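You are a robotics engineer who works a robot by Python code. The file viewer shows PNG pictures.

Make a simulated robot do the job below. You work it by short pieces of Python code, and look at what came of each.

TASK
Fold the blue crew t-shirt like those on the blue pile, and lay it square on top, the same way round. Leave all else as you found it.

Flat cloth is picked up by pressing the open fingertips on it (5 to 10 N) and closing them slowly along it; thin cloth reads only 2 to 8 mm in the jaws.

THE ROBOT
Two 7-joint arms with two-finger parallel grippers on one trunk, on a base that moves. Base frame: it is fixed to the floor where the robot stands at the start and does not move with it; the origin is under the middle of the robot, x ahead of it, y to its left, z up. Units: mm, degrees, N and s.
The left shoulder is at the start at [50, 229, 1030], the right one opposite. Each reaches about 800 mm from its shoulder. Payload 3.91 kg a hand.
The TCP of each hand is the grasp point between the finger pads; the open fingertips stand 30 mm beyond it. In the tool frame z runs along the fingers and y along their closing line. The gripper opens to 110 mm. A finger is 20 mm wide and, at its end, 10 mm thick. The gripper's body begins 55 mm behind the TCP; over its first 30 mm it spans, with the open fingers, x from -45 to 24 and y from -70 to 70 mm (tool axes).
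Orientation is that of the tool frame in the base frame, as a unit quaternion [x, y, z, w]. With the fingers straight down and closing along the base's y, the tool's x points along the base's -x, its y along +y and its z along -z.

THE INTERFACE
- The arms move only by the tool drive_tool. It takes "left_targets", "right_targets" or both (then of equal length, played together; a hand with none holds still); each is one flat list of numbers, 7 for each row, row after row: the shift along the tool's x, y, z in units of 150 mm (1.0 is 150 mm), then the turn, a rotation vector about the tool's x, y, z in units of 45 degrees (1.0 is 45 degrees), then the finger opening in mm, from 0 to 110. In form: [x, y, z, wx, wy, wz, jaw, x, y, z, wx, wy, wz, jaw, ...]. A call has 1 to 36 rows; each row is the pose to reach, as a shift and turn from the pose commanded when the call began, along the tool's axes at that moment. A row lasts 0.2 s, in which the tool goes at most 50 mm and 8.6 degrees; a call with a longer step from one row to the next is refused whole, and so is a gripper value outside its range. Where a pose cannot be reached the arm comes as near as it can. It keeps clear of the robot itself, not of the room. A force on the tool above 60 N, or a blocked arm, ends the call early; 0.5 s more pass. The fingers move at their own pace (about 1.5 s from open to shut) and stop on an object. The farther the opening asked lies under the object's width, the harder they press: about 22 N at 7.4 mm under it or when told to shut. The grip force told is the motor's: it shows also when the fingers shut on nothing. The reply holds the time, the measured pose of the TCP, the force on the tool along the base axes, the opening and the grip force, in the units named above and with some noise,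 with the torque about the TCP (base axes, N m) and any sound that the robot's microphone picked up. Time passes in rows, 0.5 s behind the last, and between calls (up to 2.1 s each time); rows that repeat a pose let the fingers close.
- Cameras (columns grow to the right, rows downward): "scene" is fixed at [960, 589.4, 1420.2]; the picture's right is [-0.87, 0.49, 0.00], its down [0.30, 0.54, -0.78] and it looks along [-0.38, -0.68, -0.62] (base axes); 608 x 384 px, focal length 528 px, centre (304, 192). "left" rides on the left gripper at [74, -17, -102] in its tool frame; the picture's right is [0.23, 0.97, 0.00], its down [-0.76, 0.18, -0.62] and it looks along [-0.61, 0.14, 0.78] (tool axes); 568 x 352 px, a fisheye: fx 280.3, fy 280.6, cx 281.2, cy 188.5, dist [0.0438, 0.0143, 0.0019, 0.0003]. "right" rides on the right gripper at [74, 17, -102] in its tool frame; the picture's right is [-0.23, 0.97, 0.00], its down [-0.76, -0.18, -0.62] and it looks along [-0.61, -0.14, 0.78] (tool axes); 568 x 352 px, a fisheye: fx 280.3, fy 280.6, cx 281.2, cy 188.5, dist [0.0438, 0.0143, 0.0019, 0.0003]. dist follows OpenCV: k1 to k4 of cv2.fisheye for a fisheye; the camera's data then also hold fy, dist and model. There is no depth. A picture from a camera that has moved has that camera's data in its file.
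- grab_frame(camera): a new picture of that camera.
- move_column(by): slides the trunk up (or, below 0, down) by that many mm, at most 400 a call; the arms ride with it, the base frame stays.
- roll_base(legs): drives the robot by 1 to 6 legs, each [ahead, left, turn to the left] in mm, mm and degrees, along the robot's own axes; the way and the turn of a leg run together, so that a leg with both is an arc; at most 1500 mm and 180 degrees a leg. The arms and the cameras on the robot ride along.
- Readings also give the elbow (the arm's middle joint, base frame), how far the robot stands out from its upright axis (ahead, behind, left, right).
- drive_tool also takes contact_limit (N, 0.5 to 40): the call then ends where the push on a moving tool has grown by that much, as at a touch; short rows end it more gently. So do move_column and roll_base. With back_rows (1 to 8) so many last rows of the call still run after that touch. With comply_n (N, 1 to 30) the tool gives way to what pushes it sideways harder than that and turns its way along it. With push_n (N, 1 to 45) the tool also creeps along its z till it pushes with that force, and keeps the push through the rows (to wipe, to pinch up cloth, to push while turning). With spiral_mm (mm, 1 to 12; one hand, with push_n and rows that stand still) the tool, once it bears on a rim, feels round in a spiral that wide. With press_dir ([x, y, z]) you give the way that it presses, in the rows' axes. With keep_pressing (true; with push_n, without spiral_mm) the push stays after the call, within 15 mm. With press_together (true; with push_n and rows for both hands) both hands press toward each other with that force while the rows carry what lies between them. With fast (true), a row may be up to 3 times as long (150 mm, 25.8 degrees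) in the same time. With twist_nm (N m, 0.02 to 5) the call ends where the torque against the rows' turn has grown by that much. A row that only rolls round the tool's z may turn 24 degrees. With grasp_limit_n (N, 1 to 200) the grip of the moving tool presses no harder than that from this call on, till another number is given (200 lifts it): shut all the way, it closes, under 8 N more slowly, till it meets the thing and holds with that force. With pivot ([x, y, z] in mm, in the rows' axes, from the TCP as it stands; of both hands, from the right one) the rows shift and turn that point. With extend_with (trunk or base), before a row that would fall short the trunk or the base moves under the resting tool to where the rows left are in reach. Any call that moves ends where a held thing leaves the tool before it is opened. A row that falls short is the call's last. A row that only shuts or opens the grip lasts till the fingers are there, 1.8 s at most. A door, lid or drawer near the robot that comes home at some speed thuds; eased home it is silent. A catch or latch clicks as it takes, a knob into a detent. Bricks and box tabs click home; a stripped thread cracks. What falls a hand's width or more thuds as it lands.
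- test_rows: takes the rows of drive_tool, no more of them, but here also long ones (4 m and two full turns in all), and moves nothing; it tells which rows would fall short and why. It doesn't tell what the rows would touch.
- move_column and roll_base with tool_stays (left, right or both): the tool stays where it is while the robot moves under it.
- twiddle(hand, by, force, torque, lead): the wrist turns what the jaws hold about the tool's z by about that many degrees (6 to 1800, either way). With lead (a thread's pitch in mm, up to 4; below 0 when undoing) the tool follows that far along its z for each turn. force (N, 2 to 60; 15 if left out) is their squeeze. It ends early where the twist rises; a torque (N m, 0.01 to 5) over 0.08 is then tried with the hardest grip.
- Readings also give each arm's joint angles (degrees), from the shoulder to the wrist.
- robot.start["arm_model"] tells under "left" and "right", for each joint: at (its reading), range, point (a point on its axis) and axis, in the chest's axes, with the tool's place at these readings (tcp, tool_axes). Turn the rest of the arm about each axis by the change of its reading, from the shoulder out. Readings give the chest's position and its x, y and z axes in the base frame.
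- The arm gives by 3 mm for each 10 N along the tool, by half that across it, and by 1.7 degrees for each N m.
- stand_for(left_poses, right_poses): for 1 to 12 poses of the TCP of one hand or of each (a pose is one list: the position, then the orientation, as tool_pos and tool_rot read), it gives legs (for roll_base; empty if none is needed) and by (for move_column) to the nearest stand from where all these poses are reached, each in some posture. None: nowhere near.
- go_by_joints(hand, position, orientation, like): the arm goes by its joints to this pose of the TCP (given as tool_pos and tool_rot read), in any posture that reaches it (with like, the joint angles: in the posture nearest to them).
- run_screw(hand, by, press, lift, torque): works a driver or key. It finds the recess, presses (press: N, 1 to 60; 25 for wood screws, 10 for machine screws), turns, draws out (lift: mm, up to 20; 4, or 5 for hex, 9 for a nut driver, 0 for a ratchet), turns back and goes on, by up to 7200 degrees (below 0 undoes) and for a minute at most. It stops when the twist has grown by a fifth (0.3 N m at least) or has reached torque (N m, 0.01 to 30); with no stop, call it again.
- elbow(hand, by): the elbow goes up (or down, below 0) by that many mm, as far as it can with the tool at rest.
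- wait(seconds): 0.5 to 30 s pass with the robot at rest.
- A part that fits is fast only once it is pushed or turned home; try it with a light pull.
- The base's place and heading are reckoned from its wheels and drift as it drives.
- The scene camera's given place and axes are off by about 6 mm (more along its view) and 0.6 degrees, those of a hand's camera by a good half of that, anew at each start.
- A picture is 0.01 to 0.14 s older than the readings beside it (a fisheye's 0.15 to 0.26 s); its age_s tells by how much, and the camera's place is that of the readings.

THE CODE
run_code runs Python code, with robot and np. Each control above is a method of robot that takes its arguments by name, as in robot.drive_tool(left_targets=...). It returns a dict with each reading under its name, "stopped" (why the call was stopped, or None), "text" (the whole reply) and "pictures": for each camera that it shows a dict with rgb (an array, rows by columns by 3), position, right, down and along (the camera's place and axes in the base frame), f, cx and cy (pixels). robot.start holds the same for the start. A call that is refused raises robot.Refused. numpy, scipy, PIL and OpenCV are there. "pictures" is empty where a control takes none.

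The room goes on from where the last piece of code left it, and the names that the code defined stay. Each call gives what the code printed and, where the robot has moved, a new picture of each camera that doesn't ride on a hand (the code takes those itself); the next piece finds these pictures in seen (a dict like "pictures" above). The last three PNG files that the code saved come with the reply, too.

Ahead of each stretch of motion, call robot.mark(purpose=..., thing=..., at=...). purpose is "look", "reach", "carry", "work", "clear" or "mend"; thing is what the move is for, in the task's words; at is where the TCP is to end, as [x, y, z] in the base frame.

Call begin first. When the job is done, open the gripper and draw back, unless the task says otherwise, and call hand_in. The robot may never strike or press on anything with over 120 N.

Request:
begin()

```text
The code runs in /workdir/runs/start0.
time_s: 0.0
left_tool_pos: [480.4, 240.8, 960.7]
left_tool_rot: [0.0, 1.0, 0.0, 0.0]
left_force: [-1.3, -0.2, 0.3]
left_wrist_torque: [-0.01, 0.01, -0.03]
left_finger_gap: 110.0
left_gripper_force: 0.1
left_joint angles: [86.3, 44.0, -62.4, 93.3, 88.7, -115.2, 48.4]
left_elbow: [286.8, 431.5, 1021.8]
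right_tool_pos: [405.7, -94.6, 1048.0]
right_tool_rot: [0.0, 1.0, 0.0, 0.0]
right_force: [0.7, 0.1, -0.1]
right_wrist_torque: [0.06, 0.03, -0.03]
right_finger_gap: 109.7
right_gripper_force: 0.1
right_joint angles: [103.7, 26.8, -68.5, 97.3, -72.8, 115.2, -103.3]
right_elbow: [326.2, -348.7, 1105.9]
trunk travel left (down, up): [-250.0, 253.0]
robot x, y, heading: [2.2, 0.4, -0.2]
stands out: [529.0, 295.0, 504.0, 420.0]
chest position: [0.5, 0.7, 1030.1]
chest axes: [[1.0, 0.0, 0.0], [0.0, 1.0, 0.0], [0.0, 0.0, 1.0]]
at 0 s; pictures: scene
```

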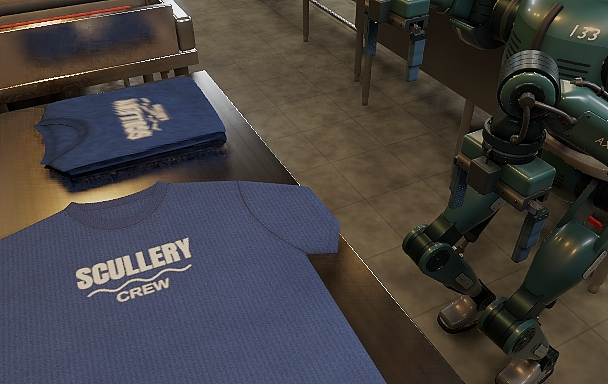

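```python
import numpy as np, cv2, json
from PIL import Image
print({k:v for k,v in robot.start.items() if k not in('pictures','text')})
P={}
for c in ['scene','left','right']:
    r=robot.grab_frame(camera=c)
    p=r['pictures'][c]; P[c]=p
    print(c,{k:v for k,v in p.items() if k!='rgb'})
    Image.fromarray(p['rgb']).resize((p['rgb'].shape[1]*2,p['rgb'].shape[0]*2),Image.LANCZOS).save(f'{c}0.png')
```

```text
{'stopped': None, 'time_s': 0.0, 'left_tool_pos': [480.4, 240.8, 960.7], 'left_tool_rot': [0.0, 1.0, 0.0, 0.0], 'left_force': [-1.3, -0.2, 0.3], 'left_wrist_torque': [-0.01, 0.01, -0.03], 'left_finger_gap': 110.0, 'left_gripper_force': 0.1, 'left_joint angles': [86.3, 44.0, -62.4, 93.3, 88.7, -115.2, 48.4], 'left_elbow': [286.8, 431.5, 1021.8], 'right_tool_pos': [405.7, -94.6, 1048.0], 'right_tool_rot': [0.0, 1.0, 0.0, 0.0], 'right_force': [0.7, 0.1, -0.1], 'right_wrist_torque': [0.06, 0.03, -0.03], 'right_finger_gap': 109.7, 'right_gripper_force': 0.1, 'right_joint angles': [103.7, 26.8, -68.5, 97.3, -72.8, 115.2, -103.3], 'right_elbow': [326.2, -348.7, 1105.9], 'trunk travel left (down, up)': [-250.0, 253.0], 'robot x, y, heading': [2.2, 0.4, -0.2], 'stands out': [529.0, 295.0, 504.0, 420.0], 'chest position': [0.5, 0.7, 1030.1], 'chest axes': [[1.0, 0.0, 0.0], [0.0, 1.0, 0.0], [0.0, 0.0, 1.0]], 'arm_model': {'left': {'at': [86.34, 44.04, -62.39, 93.35, 88.67, -115.17, 48.37], 'range': [[-66.0, 170.0], [-23.0, 147.0], [-147.0, 147.0], [2.0, 144.0], [-164.0, 164.0], [-115.0, 115.0], [-172.0, 172.0]], 'point': [[50.0, 164.6, 0.0], [50.0, 229.0, 0.0], [116.7, 293.6, -4.3], [285.3, 431.7, -5.8], [358.1, 379.9, 34.6], [480.7, 241.9, 121.4], [480.7, 241.9, 66.4]], 'axis': [[0.0, -1.0, 0.0], [0.0639, 0.0, 0.998], [-0.7174, -0.6951, 0.0459], [0.265, -0.3332, -0.9048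], [-0.6013, 0.6765, -0.4252], [-0.7475, -0.6643, 0.0], [0.0, 0.0, 1.0]], 'slides': [False, False, False, False, False, False, False], 'tcp': [480.7, 241.9, -68.6], 'tool_axes': [[-1.0, 0.0001, 0.0], [0.0001, 1.0, 0.0], [0.0, 0.0, -1.0]]}, 'right': {'at': [103.72, 26.81, -68.48, 97.3, -72.78, 115.16, -103.28], 'range': [[-66.0, 170.0], [-23.0, 147.0], [-147.0, 147.0], [2.0, 144.0], [-164.0, 164.0], [-115.0, 115.0], [-172.0, 172.0]], 'point': [[50.0, -164.6, 0.0], [50.0, -229.0, 0.0], [130.6, -271.0, 19.7], [325.2, -352.2, 74.7], [363.2, -274.5, 120.9], [405.6, -94.8, 207.6], [405.6, -94.8, 152.6]], 'axis': [[0.0, -1.0, 0.0], [0.2371, 0.0, -0.9715], [0.867, -0.4511, 0.2116], [-0.3813, -0.3273, 0.8645], [0.208, 0.8809, 0.4252], [-0.9733, 0.2297, 0.0001], [-0.0001, 0.0001, -1.0]], 'slides': [False, False, False, False, False, False, False], 'tcp': [405.6, -94.8, 17.6], 'tool_axes': [[-1.0, 0.0, 0.0001], [0.0, 1.0, 0.0001], [-0.0001, 0.0001, -1.0]]}}}
scene {'position': array([ 960. ,  589.4, 1420.2]), 'right': array([-0.8727,  0.4883,  0.    ]), 'down': array([ 0.3039,  0.5431, -0.7828]), 'along': array([-0.3823, -0.6831, -0.6223]), 'f': 527.5, 'cx': 304.0, 'cy': 192.0, 'age_s': 0.104}
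left {'position': array([ 406.4,  224.3, 1062.5]), 'right': array([-2.265e-01,  9.741e-01,  7.000e-04]), 'down': array([0.762 , 0.1767, 0.623 ]), 'along': array([ 0.6067,  0.1416, -0.7822]), 'f': 280.3, 'cx': 281.2, 'cy': 188.5, 'fy': 280.6, 'dist': array([0.0438, 0.0143, 0.0019, 0.0003]), 'model': 'fisheye', 'age_s': 0.233}
right {'position': array([ 331.4,  -77. , 1148.7]), 'right': array([0.2279, 0.9736, 0.0014]), 'down': array([ 0.7616, -0.1792,  0.6228]), 'along': array([ 0.6066, -0.1409, -0.7824]), 'f': 280.3, 'cx': 281.2, 'cy': 188.5, 'fy': 280.6, 'dist': array([0.0438, 0.0143, 0.0019, 0.0003]), 'model': 'fisheye', 'age_s': 0.162}
at 0 s; pictures: scene0.png, left0.png, right0.png
```

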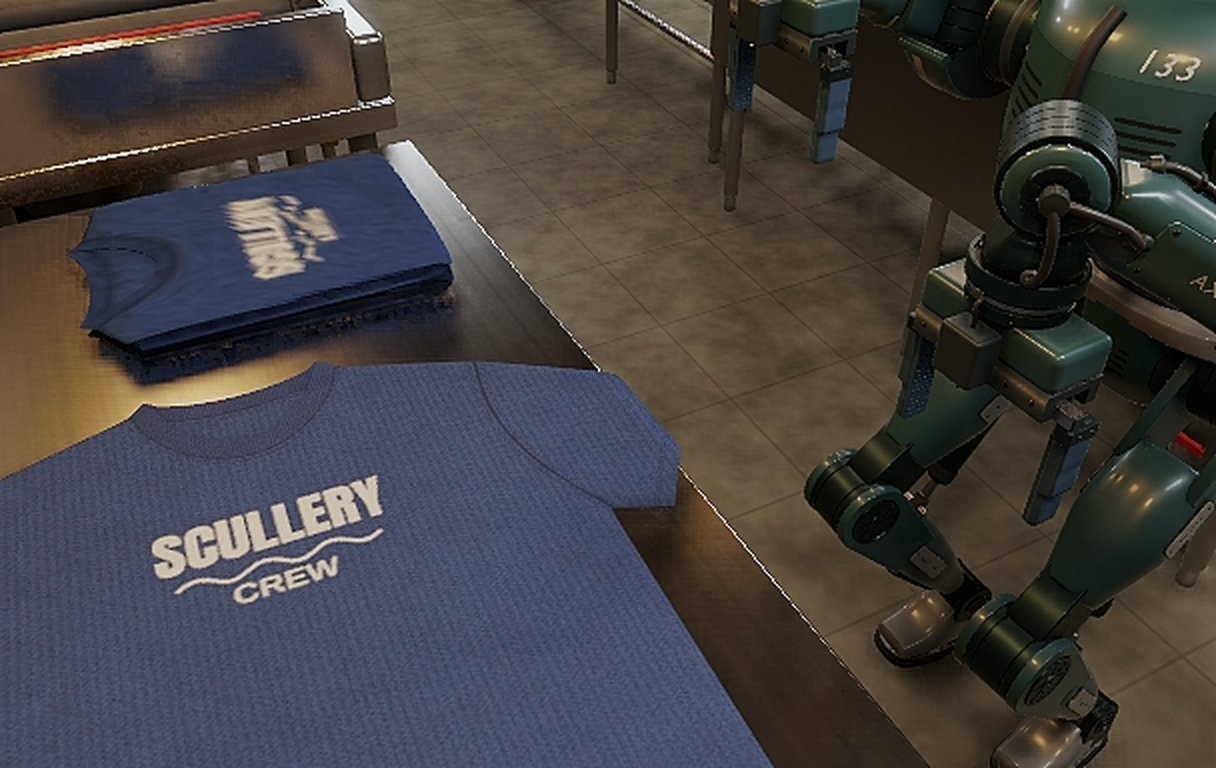

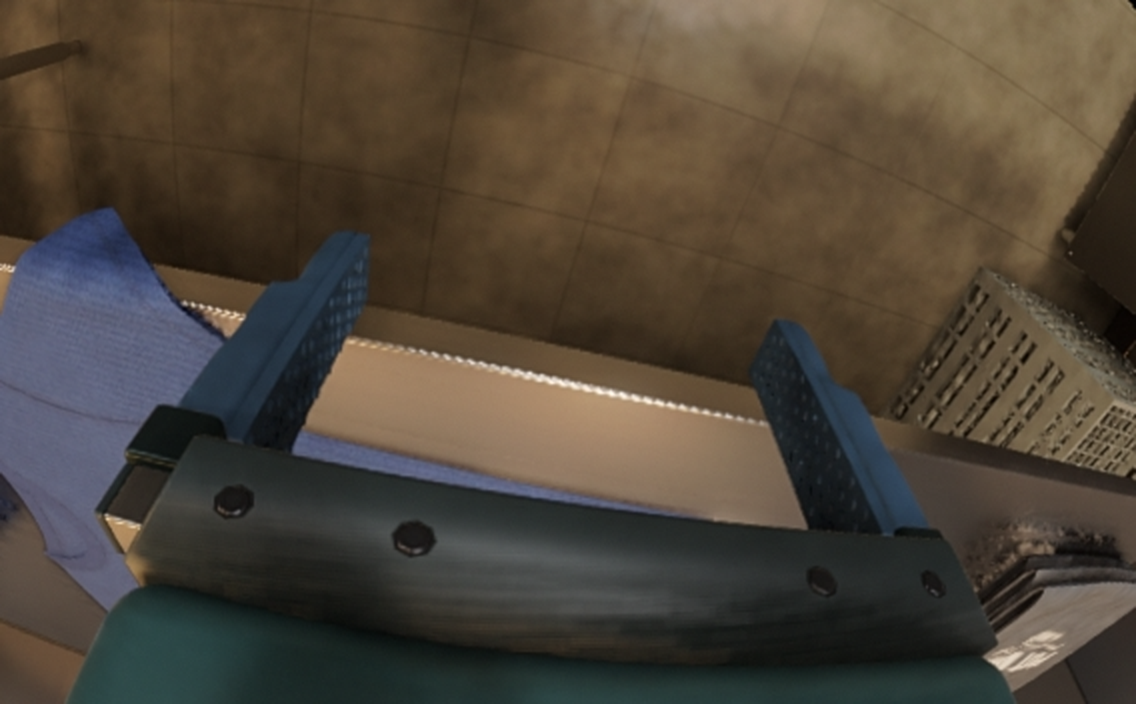

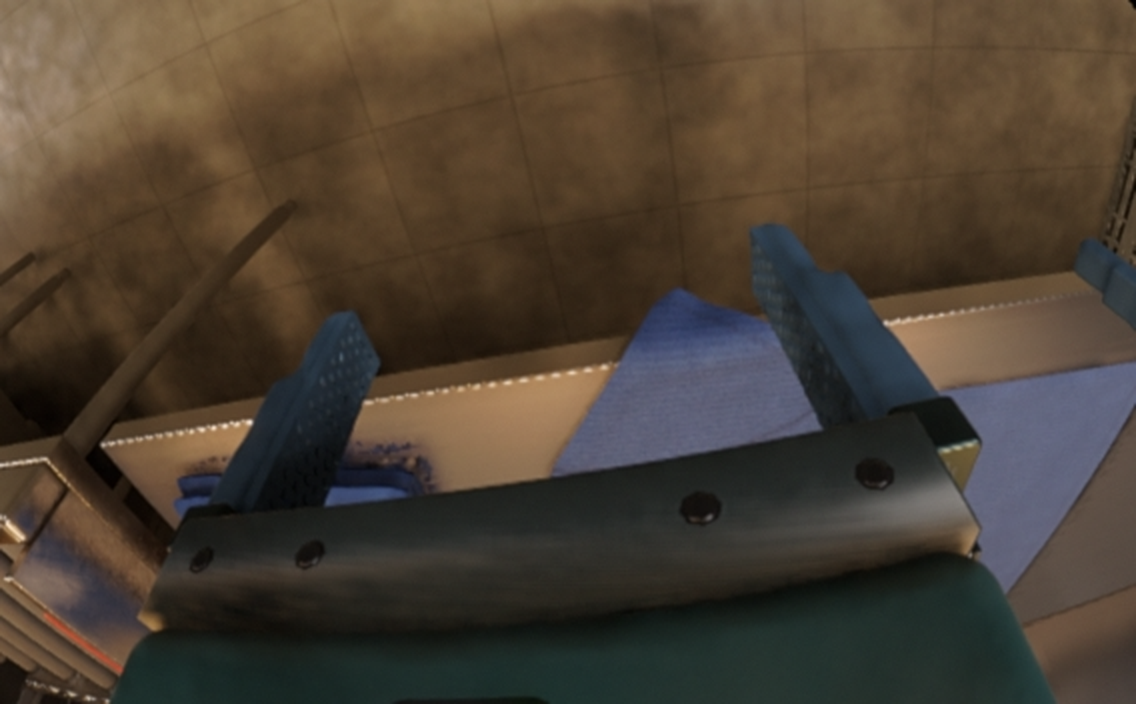

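```python
from scipy.spatial.transform import Rotation as Rot
def ray(p,u,v):
    if p.get('model')=='fisheye':
        K=np.array([[p['f'],0,p['cx']],[0,p['fy'],p['cy']],[0,0,1.]])
        xy=cv2.fisheye.undistortPoints(np.array([[[u,v]]],float),K,np.array(p['dist'],float))[0,0]
    else: xy=np.array([(u-p['cx'])/p['f'],(v-p['cy'])/p['f']])
    d=xy[0]*np.array(p['right'])+xy[1]*np.array(p['down'])+np.array(p['along'])
    return np.array(p['position'],float),d/np.linalg.norm(d)
def onz(p,u,v,z):
    o,d=ray(p,u,v); return o+d*(z-o[2])/d[2]
def proj(p,X):
    X=np.asarray(X,float); D=X-np.array(p['position'])
    x=D@np.array(p['right']);y=D@np.array(p['down']);z=D@np.array(p['along'])
    if p.get('model')=='fisheye':
        r=np.hypot(x,y)+1e-9; th=np.arctan2(r,z); k=p['dist']
        td=th*(1+k[0]*th**2+k[1]*th**4+k[2]*th**6+k[3]*th**8)
        u=p['cx']+p['f']*td*x/r; v=p['cy']+p['fy']*td*y/r
        bad=th>1.45
    else:
        u=p['cx']+p['f']*x/z; v=p['cy']+p['f']*y/z; bad=z<=0
    u=np.where(bad,-1e4,u)
    return np.stack([u,v],-1)
def tri(*obs):
    A=np.zeros((3,3));b=np.zeros(3);R=[]
    for p,u,v in obs:
        o,d=ray(p,u,v);M=np.eye(3)-np.outer(d,d);A+=M;b+=M@o;R.append((o,M))
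    X=np.linalg.solve(A,b);return X.round(1),[round(float(np.linalg.norm(M@(X-o))),1) for o,M in R]
def top(p,z,xr=(400,1300),yr=(-800,900),s=0.8,grid=100,name=None):
    # picture: up = +x, left = +y
    xs=np.arange(xr[1],xr[0],-1/s);ys=np.arange(yr[1],yr[0],-1/s)
    Y,X=np.meshgrid(ys,xs);uv=proj(p,np.stack([X,Y,np.full_like(X,z)],-1)).astype(np.float32)
    im=cv2.remap(p['rgb'],uv[...,0],uv[...,1],cv2.INTER_CUBIC)
    im=np.ascontiguousarray(im)
    if grid:
        ov=im.copy()
        for x in range(int(np.ceil(xr[0]/grid))*grid,int(xr[1])+1,grid):
            r=int(round((xr[1]-x)*s));cv2.line(ov,(0,r),(im.shape[1],r),(0,255,0),1)
        for y in range(int(np.ceil(yr[0]/grid))*grid,int(yr[1])+1,grid):
            c=int(round((yr[1]-y)*s));cv2.line(ov,(c,0),(c,im.shape[0]),(0,255,0),1)
        im=cv2.addWeighted(ov,0.3,im,0.7,0)
        for x in range(int(np.ceil(xr[0]/grid))*grid,int(xr[1])+1,grid):
            r=int(round((xr[1]-x)*s));cv2.putText(im,str(x),(2,r-2),0,0.4,(255,255,0),1)
        for y in range(int(np.ceil(yr[0]/grid))*grid,int(yr[1])+1,grid):
            c=int(round((yr[1]-y)*s));cv2.putText(im,str(y),(c+2,12),0,0.4,(255,255,0),1)
    if name: Image.fromarray(im).save(name)
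    return im
def big(p,name,s=2,box=None,gam=1):
    im=p['rgb']
    if box: im=im[box[1]:box[3],box[0]:box[2]]
    im=(255*(im/255.)**gam).astype(np.uint8)
    Image.fromarray(im).resize((im.shape[1]*s,im.shape[0]*s),Image.LANCZOS).save(name)
print('corner',tri((P['scene'],411/2-.25,142/2-.25),(P['right'],103/2-.25,443/2-.25)))
print('sleeve/edge',tri((P['scene'],598/2,370/2),(P['right'],617/2,365/2),(P['left'],15/2,268/2)))
print('sleeve/edge2',tri((P['scene'],680/2,467/2),(P['left'],182/2,303/2)))
print('sleeve tip',tri((P['right'],680/2,290/2),(P['left'],108/2,208/2)))
print('collar',tri((P['scene'],318/2,362/2),(P['left'],47/2,555/2)))
```

```text
corner (array([ 565.5, -638.3,  815. ]), [1.2, 1.2])
sleeve/edge (array([588.1, -94.3, 817. ]), [1.0, 1.1, 1.4])
sleeve/edge2 (array([590.3,  48.2, 817.5]), [4.7, 4.7])
sleeve tip (array([559.2, -36.4, 775.7]), [1.0, 1.0])
collar (array([ 831.1, -129.3,  888.3]), [5.1, 5.1])
at 0 s; pictures: none, as the robot has not moved
```

```python
ZT=817
top(P['scene'],ZT,name='a.png',xr=(450,1400),yr=(-800,600))
top(P['left'],ZT,name='b.png',xr=(450,1400),yr=(-800,1300),s=0.6)
top(P['right'],ZT,name='c.png',xr=(450,1400),yr=(-800,1300),s=0.6)
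```

```text
at 0 s; pictures: a.png, b.png, c.png
```

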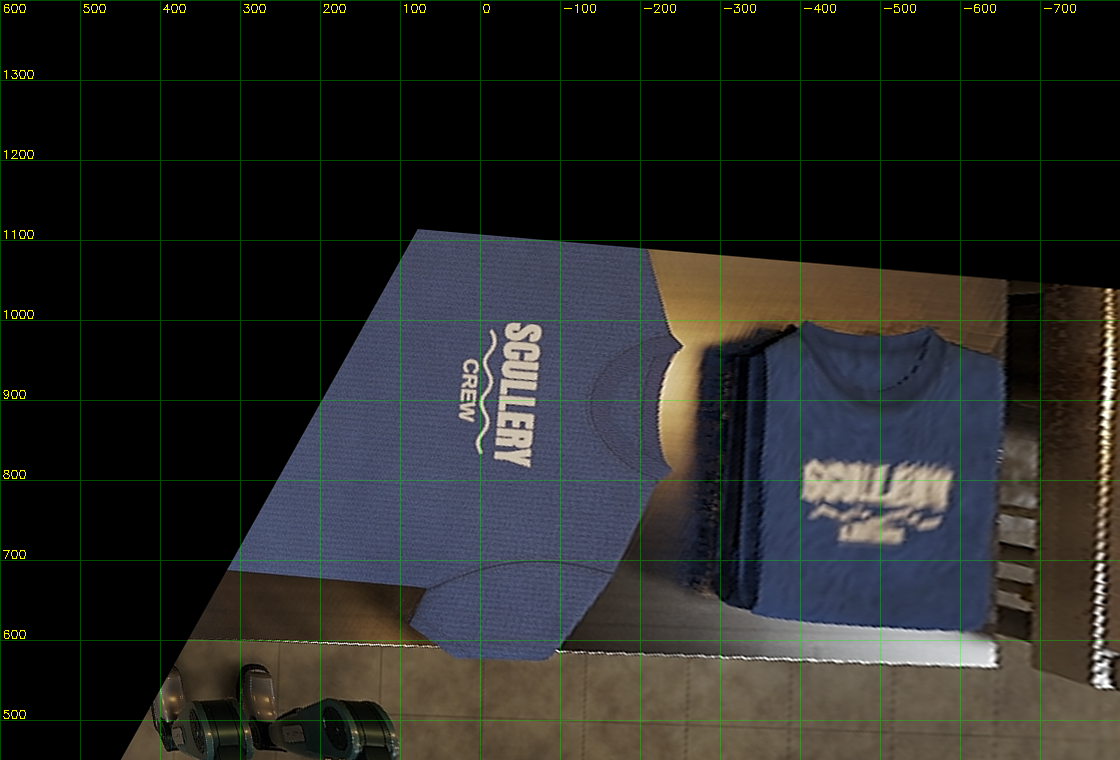

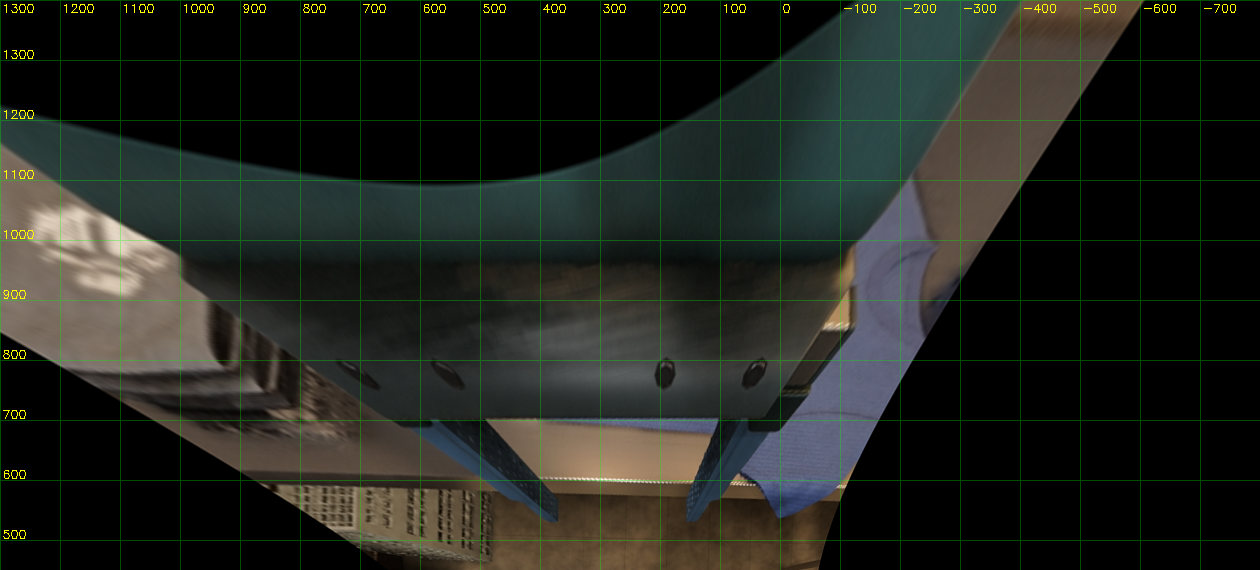

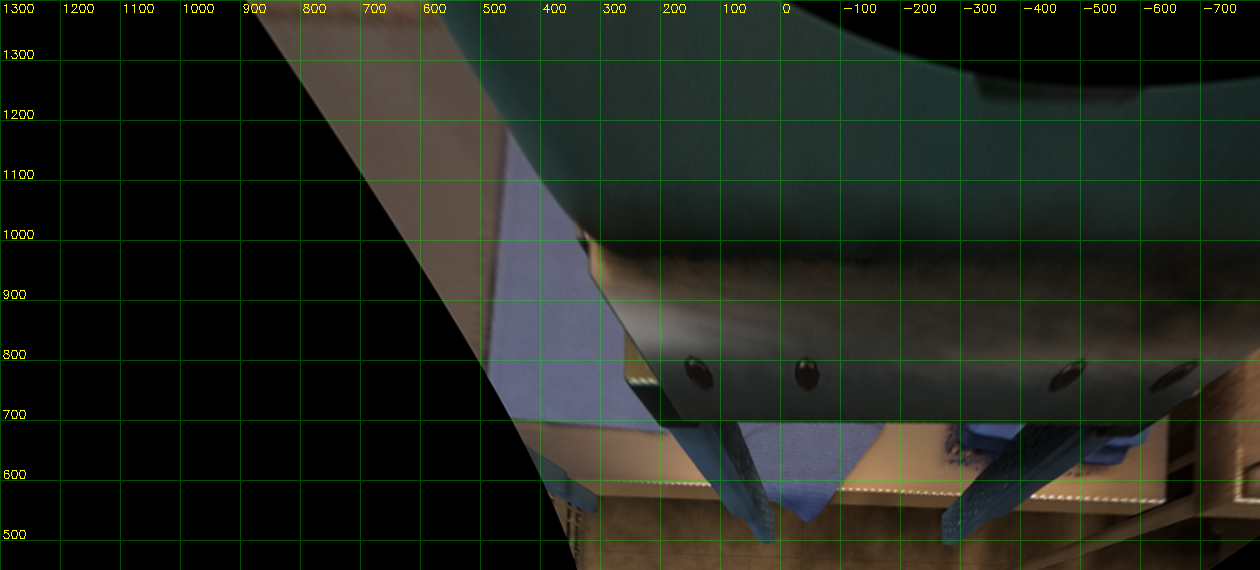

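```python
S=P['scene']
def ony(p,u,v,y):
    o,d=ray(p,u,v); return o+d*(y-o[1])/d[1]
print('toes',onz(S,438,320,20),onz(S,497,377,20))
for y in(-100,-150): print('r knee',ony(S,403,243,y))
for y in(100,150): print('l knee',ony(S,478,325,y))
print('other table legs',onz(S,306,41,0),onz(S,365,104,0),onz(S,357,80,0),onz(S,593,292,0))
# average a few frames for less grain
def avg(c,n=6):
    L=[robot.grab_frame(camera=c)['pictures'][c] for i in range(n)]
    p=dict(L[-1]);p['rgb']=np.mean([l['rgb'] for l in L],0).round().astype(np.uint8)
    for k in('position','right','down','along'): p[k]=np.mean([l[k] for l in L],0)
    return p
S=avg('scene');S0=S
big(S,'a.png',5,(20,60,260,210),0.7)
big(S,'b.png',4,(40,165,350,330),0.8)
big(S,'c.png',2,None,0.55)
```

```text
toes [  45.92955479 -147.15559897   20.        ] [31.01631153 99.20742955 20.        ]
r knee [ 299.05378538 -100.          527.3701539 ]
r knee [ 251.11744838 -150.          462.61603103]
l knee [205.6959842 100.        378.5245781]
l knee [282.76014601 150.         484.94830327]
other table legs [ -725.47853968 -2394.64130025     0.        ] [ -582.10663454 -1482.18408065     0.        ] [ -704.36861947 -1743.95173608     0.        ] [-519.37848608   13.32283648    0.        ]
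at 0 s; pictures: a.png, b.png, c.png
```

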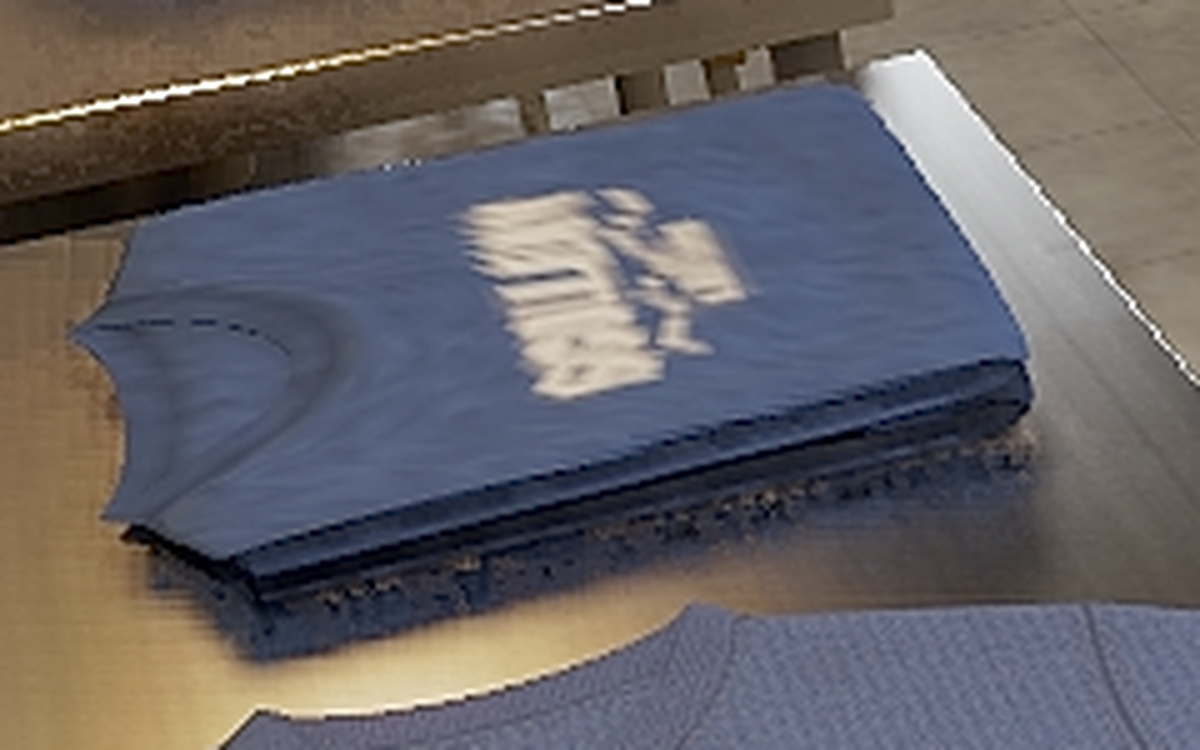

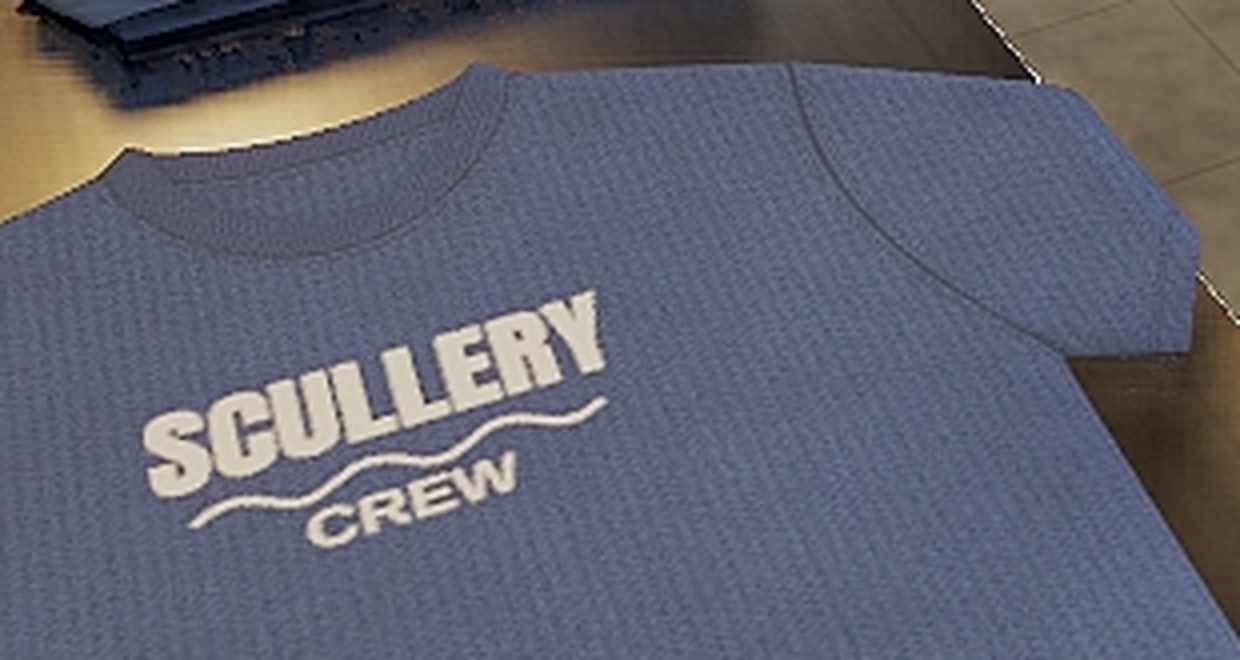

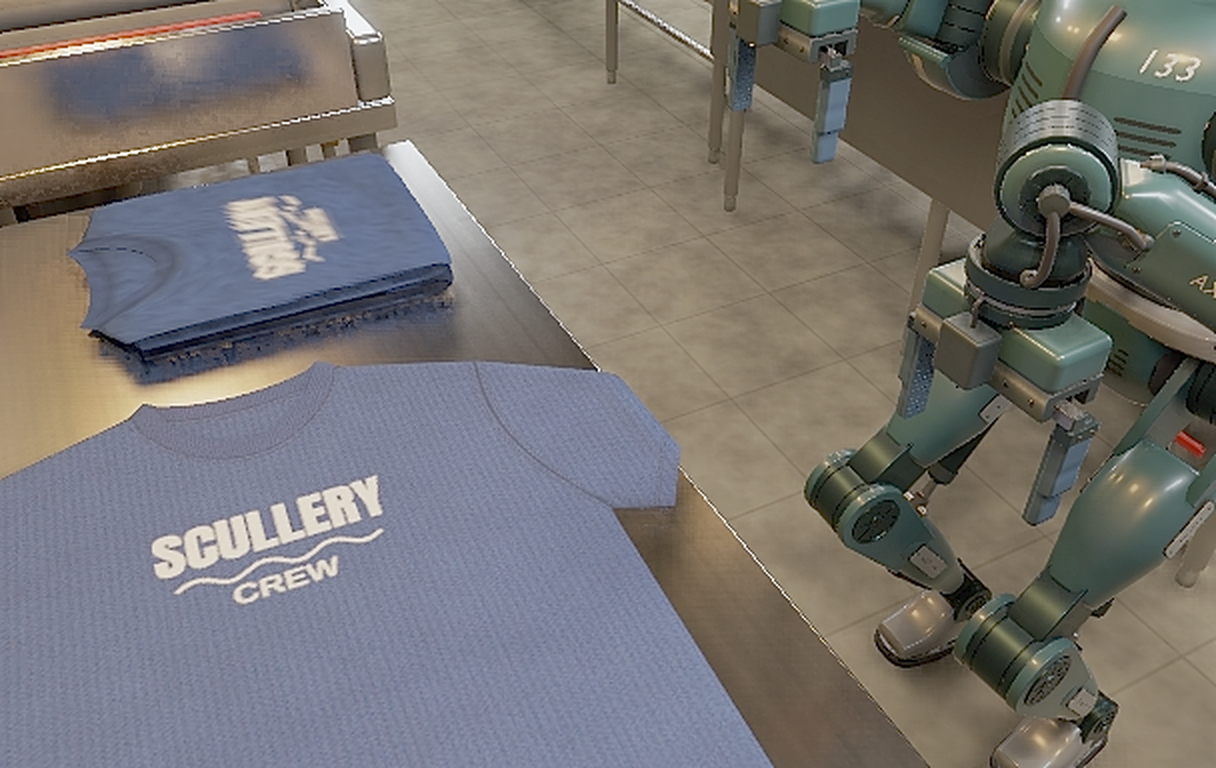

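```python
from scipy.optimize import least_squares
AM=robot.start['arm_model']
def fk(h,q):
    m=AM[h];R=np.eye(3);t=np.zeros(3);pts=[]
    for i in range(7):
        a=np.array(m['axis'][i]);a=a/np.linalg.norm(a);p=np.array(m['point'][i])
        pts.append(R@p+t)
        Ri=Rot.from_rotvec(a*np.radians(q[i]-m['at'][i])).as_matrix()
        t=t+R@(p-Ri@p);R=R@Ri
    return R@np.array(m['tcp'])+t,R@np.array(m['tool_axes']).T,pts
def ik(h,pos,R,base,q0,w=0.02):
    # base=(x,y,zchest,heading)
    Rb=Rot.from_euler('z',base[3],degrees=True).as_matrix()
    p=Rb.T@(np.array(pos)-np.array(base[:3]));Rr=Rb.T@R
    lo,hi=np.array(AM[h]['range']).T
    q0=np.clip(q0,lo+1.01,hi-1.01)
    def f(q):
        a,B,_=fk(h,q)
        return np.r_[a-p,200*Rot.from_matrix(Rr.T@B).as_rotvec(),w*(q-q0)]
    s=least_squares(f,q0,bounds=(lo+1,hi-1))
    e=s.fun;el=Rb@fk(h,s.x)[2][3]+np.array(base[:3])
    return s.x,np.linalg.norm(e[:3]),np.degrees(np.linalg.norm(e[3:6])/200),el
R0=Rot.from_quat([0,1,0,0]).as_matrix()
def ori(yaw,tilt=0,tdir=0):
    # yaw about z from the start pose; then fingers lean by tilt toward the heading tdir
    ax=np.array([np.sin(np.radians(tdir)),-np.cos(np.radians(tdir)),0])
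    return Rot.from_rotvec(ax*np.radians(tilt)).as_matrix()@Rot.from_euler('z',yaw,degrees=True).as_matrix()@R0
print(ori(-90,40).round(2))
for base in [(200,148,1280,0),(250,148,1280,0),(250,148,1200,0)]:
  print(base)
  for h,y,x0 in(('left',461,806),('right',-164,753)):
    q=np.array(AM[h]['at'])
    for pos,R in [((x0-60,y,1100),ori(-45)),((x0,y,900),ori(-95)),((x0,y,847),ori(-95)),((730,y,1100),ori(-92,20)),((660,y,1360),ori(-90,40)),((790,y,1230),ori(-90,40)),((905,y,1110),ori(-90,40)),((760,y,980),ori(-90,40)),((640,y,855),ori(-90,40))]:
        q,e,a,el=ik(h,pos,R,base,q)
        print(' ',h,pos,q.round(),round(e,1),round(a,1),el.round())
```

```text
[[-0.    0.77  0.64]
 [ 1.    0.    0.  ]
 [-0.    0.64 -0.77]]
(200, 148, 1280, 0)
  left (746, 461, 1100) [  79.   46.  -70.   77.   80. -100.  -16.] 0.0 0.0 [ 477.  586. 1243.]
  left (806, 461, 900) [ 67.  25. -77.  35.  76. -75. -85.] 0.0 0.0 [ 518.  491. 1172.]
  left (806, 461, 847) [ 65.  12. -76.   8.  77. -67. -99.] 0.7 0.2 [ 532.  421. 1156.]
  left (730, 461, 1100) [ 71.  58. -66. 100.  69. -84. -54.] 0.0 0.0 [ 422.  631. 1230.]
  left (660, 461, 1360) [  96.   63.  -51.  112.   79. -103.  -47.] 0.0 0.0 [ 404.  645. 1309.]
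  left (790, 461, 1230) [ 81.  55. -60.  96.  63. -81. -54.] 0.0 0.0 [ 441.  621. 1260.]
  left (905, 461, 1110) [ 75.  38. -66.  63.  57. -61. -65.] 0.0 0.0 [ 499.  553. 1221.]
  left (760, 461, 980) [ 52.  58. -68.  99.  39. -53. -39.] 0.0 0.0 [ 395.  631. 1175.]
  left (640, 461, 855) [ 27.  63. -69. 107.   8. -43. -15.] 0.0 0.0 [ 328.  645. 1143.]
  right (693, -164, 1100) [ 84.  56. -80.  92. -93.  95. -99.] 0.0 0.0 [ 441. -326. 1264.]
  right (753, -164, 900) [  66.   39.  -84.   62. -102.   73.  -61.] 0.0 0.0 [ 483. -261. 1180.]
  right (753, -164, 847) [  62.   34.  -85.   53. -102.   68.  -65.] 0.0 0.0 [ 487. -239. 1155.]
  right (730, -164, 1100) [  78.   59.  -74.  100. -108.   81.  -48.] 0.0 0.0 [ 422. -338. 1249.]
  right (660, -164, 1360) [102.  64. -59. 112. -99. 100. -47.] 0.0 0.0 [ 393. -353. 1322.]
  right (790, -164, 1230) [  87.   57.  -69.   96. -114.   77.  -52.] 0.0 0.0 [ 437. -329. 1278.]
  right (905, -164, 1110) [  79.   39.  -73.   63. -119.   58.  -63.] 0.0 0.0 [ 499. -261. 1236.]
  right (760, -164, 980) [  57.   59.  -76.   99. -141.   51.  -36.] 0.0 0.0 [ 401. -337. 1190.]
  right (640, -164, 855) [  -9.   31.   -8.  107. -163.   53.  -71.] 0.8 0.7 [ 227. -238. 1013.]
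(250, 148, 1280, 0)
  left (746, 461, 1100) [  76.   54.  -68.   92.   82. -100.  -10.] 0.0 0.0 [ 494.  616. 1239.]
  left (806, 461, 900) [ 64.  38. -78.  61.  74. -76. -73.] 0.0 0.0 [ 531.  553. 1170.]
  left (806, 461, 847) [ 60.  33. -79.  51.  74. -70. -77.] 0.0 0.0 [ 535.  531. 1147.]
  left (730, 461, 1100) [ 71.  66. -67. 112.  71. -83. -48.] 0.0 0.0 [ 437.  653. 1241.]
  left (660, 461, 1360) [  98.   69.  -49.  120.   86. -105.  -43.] 0.0 0.0 [ 424.  660. 1311.]
  left (790, 461, 1230) [ 81.  63. -61. 108.  66. -82. -48.] 0.0 0.0 [ 457.  645. 1266.]
  left (905, 461, 1110) [ 73.  48. -68.  81.  56. -63. -56.] 0.0 0.0 [ 515.  593. 1222.]
  left (760, 461, 980) [ 51.  66. -73. 110.  35. -53. -31.] 0.0 0.0 [ 416.  652. 1194.]
  left (640, 461, 855) [ 26.  69. -76. 114.  -1. -45.  -4.] 0.0 0.0 [ 362.  659. 1165.]
  right (693, -164, 1100) [ 84.  63. -80. 105. -92.  95. -93.] 0.0 0.0 [ 457. -349. 1266.]
  right (753, -164, 900) [  64.   48.  -85.   78. -104.   73.  -53.] 0.0 0.0 [ 501. -298. 1185.]
  right (753, -164, 847) [  60.   44.  -86.   71. -106.   67.  -56.] 0.0 0.0 [ 506. -281. 1161.]
  right (730, -164, 1100) [  77.   67.  -74.  112. -108.   81.  -43.] 0.0 0.0 [ 437. -358. 1253.]
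  right (660, -164, 1360) [104.  70. -56. 120. -93. 103. -43.] 0.0 0.0 [ 416. -366. 1320.]
  right (790, -164, 1230) [  86.   64.  -67.  108. -113.   79.  -47.] 0.0 0.0 [ 454. -351. 1278.]
  right (905, -164, 1110) [  77.   48.  -74.   81. -122.   61.  -54.] 0.0 0.0 [ 516. -300. 1235.]
  right (760, -164, 980) [  56.   66.  -78.  111. -145.   52.  -28.] 0.0 0.0 [ 421. -357. 1203.]
  right (640, -164, 855) [ -19.   10.   10.  114. -163.   57.  -96.] 0.8 0.7 [ 219. -139.  986.]
(250, 148, 1200, 0)
  left (746, 461, 1100) [  84.   52.  -65.   89.   86. -110.   -9.] 0.0 0.0 [ 506.  609. 1186.]
  left (806, 461, 900) [ 69.  42. -75.  69.  76. -85. -70.] 0.0 0.0 [ 528.  572. 1120.]
  left (806, 461, 847) [ 65.  40. -77.  64.  74. -79. -71.] 0.0 0.0 [ 529.  561. 1099.]
  left (730, 461, 1100) [ 80.  64. -63. 110.  78. -94. -50.] 0.0 0.0 [ 450.  648. 1183.]
  left (660, 461, 1360) [ 112.   60.  -52.  107.   88. -114.  -46.] 0.0 0.0 [ 453.  636. 1276.]
  left (790, 461, 1230) [ 94.  59. -62. 102.  72. -90. -52.] 0.0 0.0 [ 475.  633. 1222.]
  left (905, 461, 1110) [ 83.  47. -69.  80.  62. -70. -58.] 0.0 0.0 [ 523.  592. 1180.]
  left (760, 461, 980) [ 65.  70. -75. 116.  46. -60. -34.] 0.0 0.0 [ 415.  661. 1151.]
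  left (640, 461, 855) [ 43.  78. -85. 127.  10. -50.  -8.] 0.0 0.0 [ 359.  676. 1139.]
  right (693, -164, 1100) [ 91.  61. -75. 103. -86. 105. -93.] 0.0 0.0 [ 466. -344. 1209.]
  right (753, -164, 900) [  71.   52.  -83.   86. -101.   82.  -51.] 0.0 0.0 [ 496. -313. 1137.]
  right (753, -164, 847) [  67.   50.  -85.   81. -103.   76.  -52.] 0.0 0.0 [ 499. -304. 1116.]
  right (730, -164, 1100) [  86.   65.  -71.  110. -100.   91.  -45.] 0.0 0.0 [ 447. -355. 1197.]
  right (660, -164, 1360) [116.  61. -57. 107. -91. 112. -46.] 0.0 0.0 [ 446. -343. 1282.]
  right (790, -164, 1230) [  97.   59.  -67.  102. -107.   88.  -51.] 0.0 0.0 [ 471. -339. 1230.]
  right (905, -164, 1110) [  86.   48.  -73.   80. -116.   69.  -57.] 0.0 0.0 [ 522. -298. 1190.]
  right (760, -164, 980) [  69.   70.  -79.  116. -134.   59.  -33.] 0.0 0.0 [ 417. -366. 1158.]
  right (640, -164, 855) [ -12.   61.  -20.  127. -163.   56.  -37.] 0.1 0.0 [ 286. -350. 1046.]
at 0 s; pictures: none, as the robot has not moved
```

```python
def show(r,keys=('stopped','time_s','left_tool_pos','left_tool_rot','left_force','left_finger_gap','left_gripper_force','left_joint angles','right_tool_pos','right_tool_rot','right_force','right_finger_gap','right_gripper_force','right_joint angles','robot x, y, heading','chest position')):
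    global LAST; LAST=r
    print(r['text'])
robot.mark(purpose='reach',thing='blue crew t-shirt',at=[806,461,847])
r=robot.move_column(by=220);print(r['stopped'])
r=robot.roll_base(legs=[[228,148,0]]);show(r)
L1=avg('left',3);R1=avg('right',3)
big(L1,'a.png');big(R1,'b.png')
```

```text
None
time_s: 5.7
left_tool_pos: [709.5, 382.2, 1180.3]
left_tool_rot: [0.0, 1.0, 0.0, 0.0]
left_force: [1.4, -1.4, 0.3]
left_wrist_torque: [0.01, 0.03, -0.01]
left_finger_gap: 110.0
left_gripper_force: 0.0
left_joint angles: [86.7, 44.1, -62.9, 93.4, 88.9, -114.9, 48.4]
left_elbow: [514.5, 570.4, 1242.7]
right_tool_pos: [634.6, 44.5, 1267.2]
right_tool_rot: [0.0, 1.0, 0.0, 0.0]
right_force: [-0.4, 0.9, 0.3]
right_wrist_torque: [0.0, 0.0, -0.01]
right_finger_gap: 109.7
right_gripper_force: 0.0
right_joint angles: [103.7, 26.8, -68.4, 97.3, -72.8, 115.3, -103.3]
right_elbow: [552.1, -212.8, 1323.4]
trunk travel left (down, up): [-470.0, 33.0]
robot x, y, heading: [229.2, 142.4, 0.1]
stands out: [529.0, 295.0, 505.0, 419.0]
chest position: [229.2, 137.9, 1248.5]
chest axes: [[1.0, 0.0008, -0.0004], [-0.0008, 1.0, -0.0003], [0.0004, 0.0003, 1.0]]
at 6 s; pictures: scene, a.png, b.png
```

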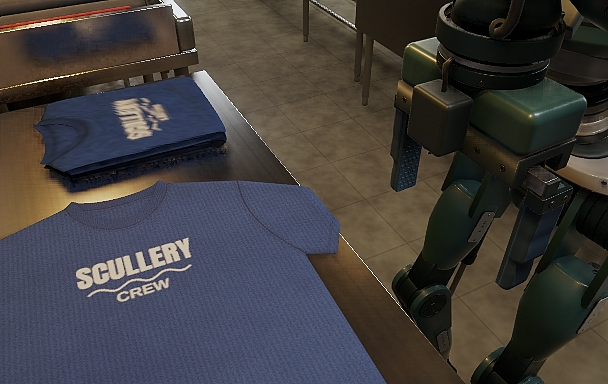

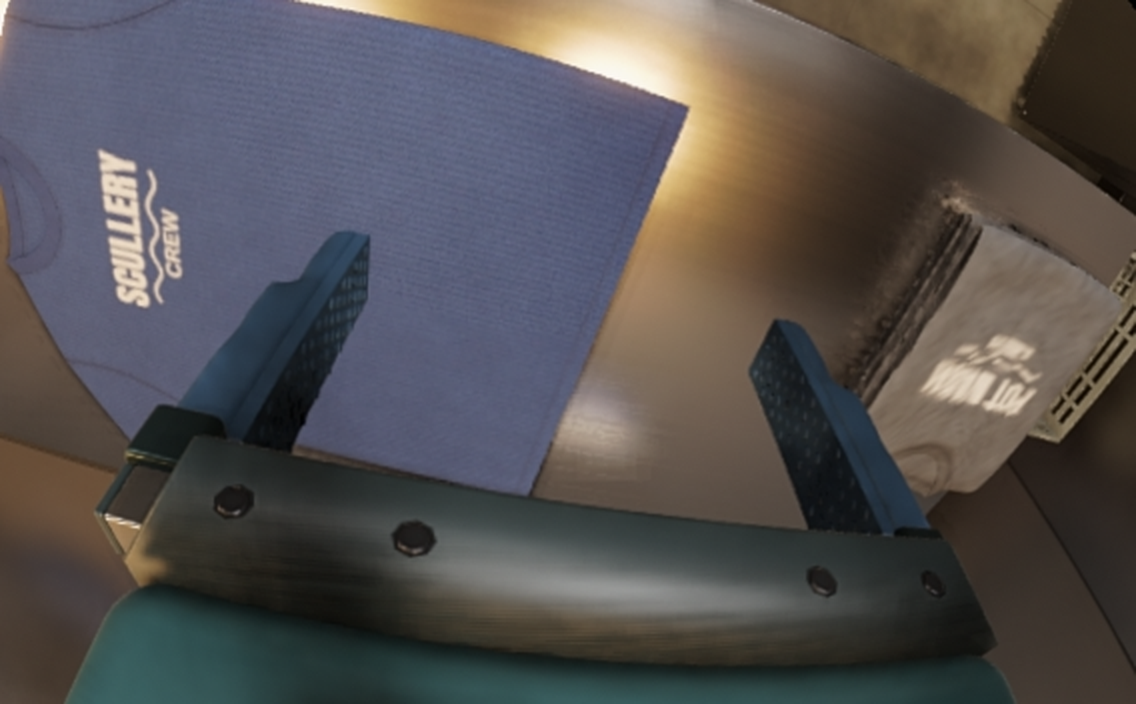

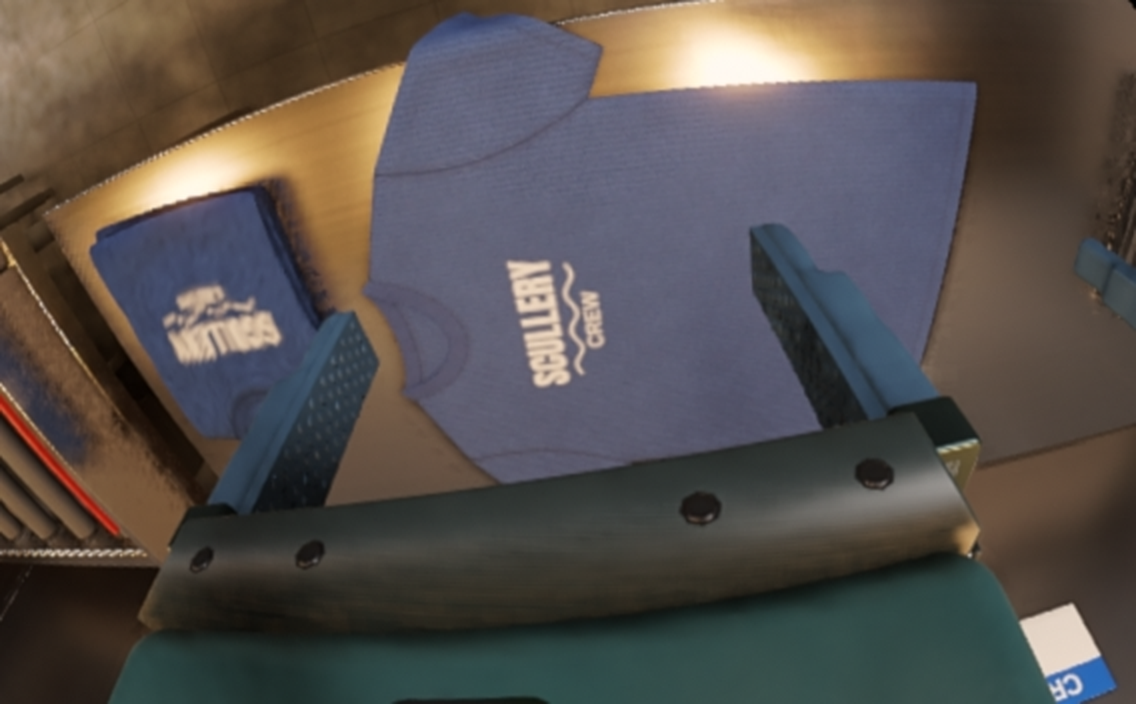

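```python
top(L1,ZT,name='a.png',xr=(520,1420),yr=(-400,1100),s=0.85)
top(R1,ZT,name='b.png',xr=(480,1420),yr=(-750,650),s=0.9)
print('hem corner',tri((L1,689/2-.25,106/2-.25),(R1,976/2-.25,83/2-.25)))
print('collar near',tri((R1,363/2-.25,289/2-.25),(S0,40+472/4-.5,165+63/4-.5)))
print('collar far',tri((R1,404/2-.25,393/2-.25),(S0,40+128/4-.5,165+148/4-.5),(L1,8/2,263/2)))
print('armpit',tri((R1,588/2-.25,98/2-.25),(S0,40+1063/4-.5,165+356/4-.5)))
print('pile corner',tri((R1,252/2-.25,190/2-.25),(S0,20+1020/5-.5,60+358/5-.5)))
print('pile corner2',tri((R1,92/2-.25,248/2-.25),(S0,20+850/5-.5,60+87/5-.5)))
print('sign',ray(R1,1070/2,650/2))
```

```text
hem corner (array([698. , 484.3, 812.8]), [0.9, 0.9])
collar near (array([ 810.7, -238.5,  813.4]), [4.2, 4.2])
collar far (array([ 967.9, -245.1,  820.9]), [5.7, 1.5, 5.9])
armpit (array([662.5,  62.7, 812.3]), [0.4, 0.4])
pile corner (array([ 650.9, -294.2,  844.3]), [3.4, 3.4])
pile corner2 (array([ 634.6, -543.6,  854.2]), [2.6, 2.6])
sign (array([ 558.9,   61.4, 1368.6]), array([ 0.80366603,  0.56172031, -0.19644647]))
at 6 s; pictures: a.png, b.png
```

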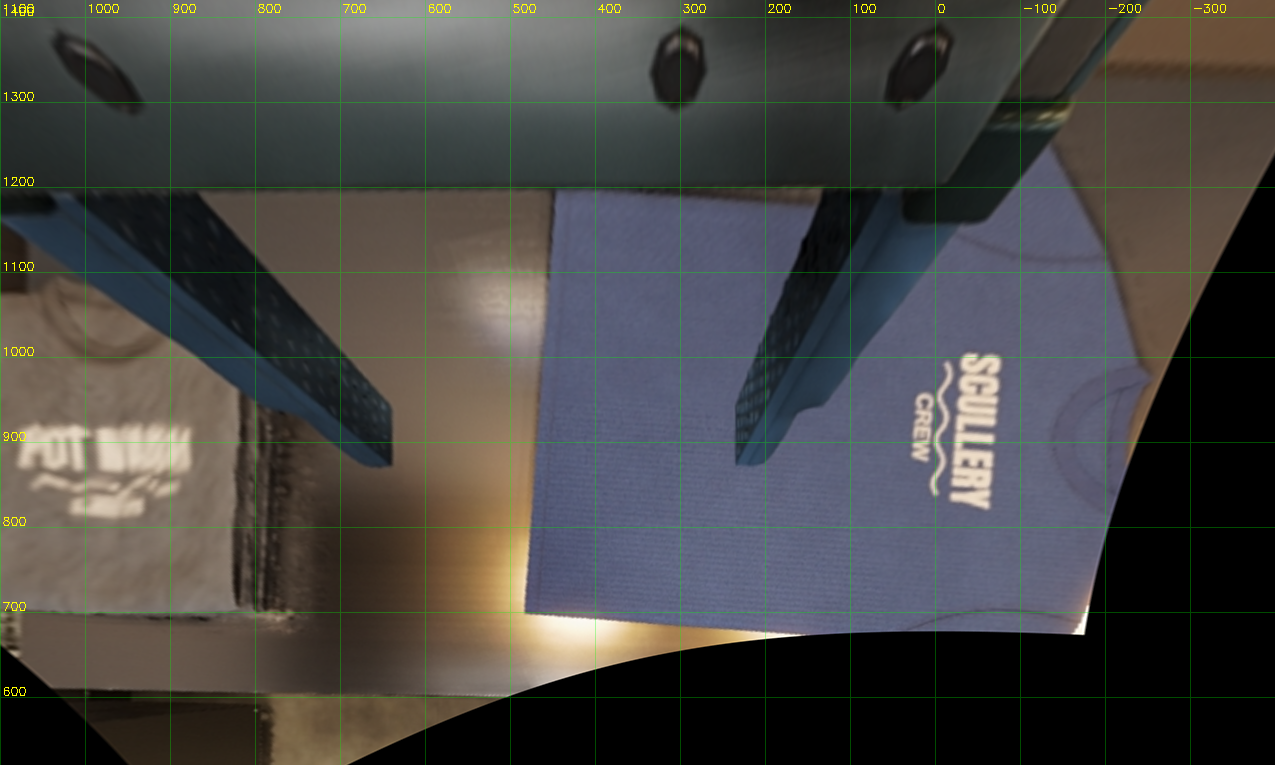

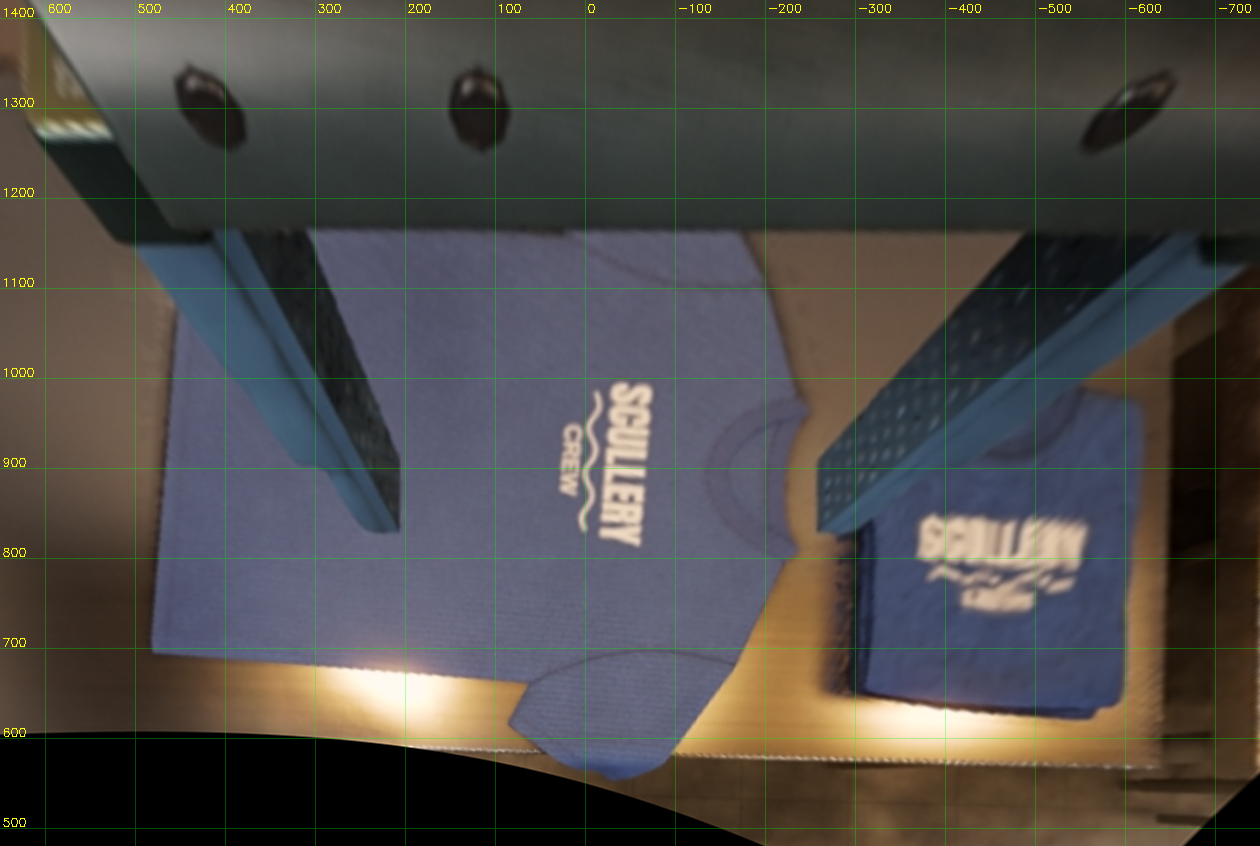

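```python
a=top(S0,846,xr=(600,1040),yr=(-640,-250),s=1.6,grid=50)
b=top(R1,846,xr=(600,1040),yr=(-640,-250),s=1.6,grid=50)
Image.fromarray((255*(np.hstack([a,b])/255.)**0.7).astype(np.uint8)).save('a.png')
print(onz(L1,689/2-.25,106/2-.25,815),onz(L1,531/2,493/2,815),onz(L1,293/2,451/2,815))
print(onz(R1,976/2-.25,83/2-.25,815),onz(R1,588/2-.25,98/2-.25,815),onz(R1,363/2-.25,289/2-.25,815),onz(R1,404/2-.25,393/2-.25,815),onz(R1,603/2,47/2,815))
```

```text
[698.63311157 483.52807662 815.        ] [1193.70317266  451.21846991  815.        ] [1196.35417625  135.54762717  815.        ]
[696.5420581  482.78010444 815.        ] [661.68191739  62.90572093 815.        ] [ 806.29994888 -234.24140458  815.        ] [ 965.16064061 -247.19245146  815.        ] [617.08606553  87.15433953 815.        ]
at 6 s; pictures: a.png
```

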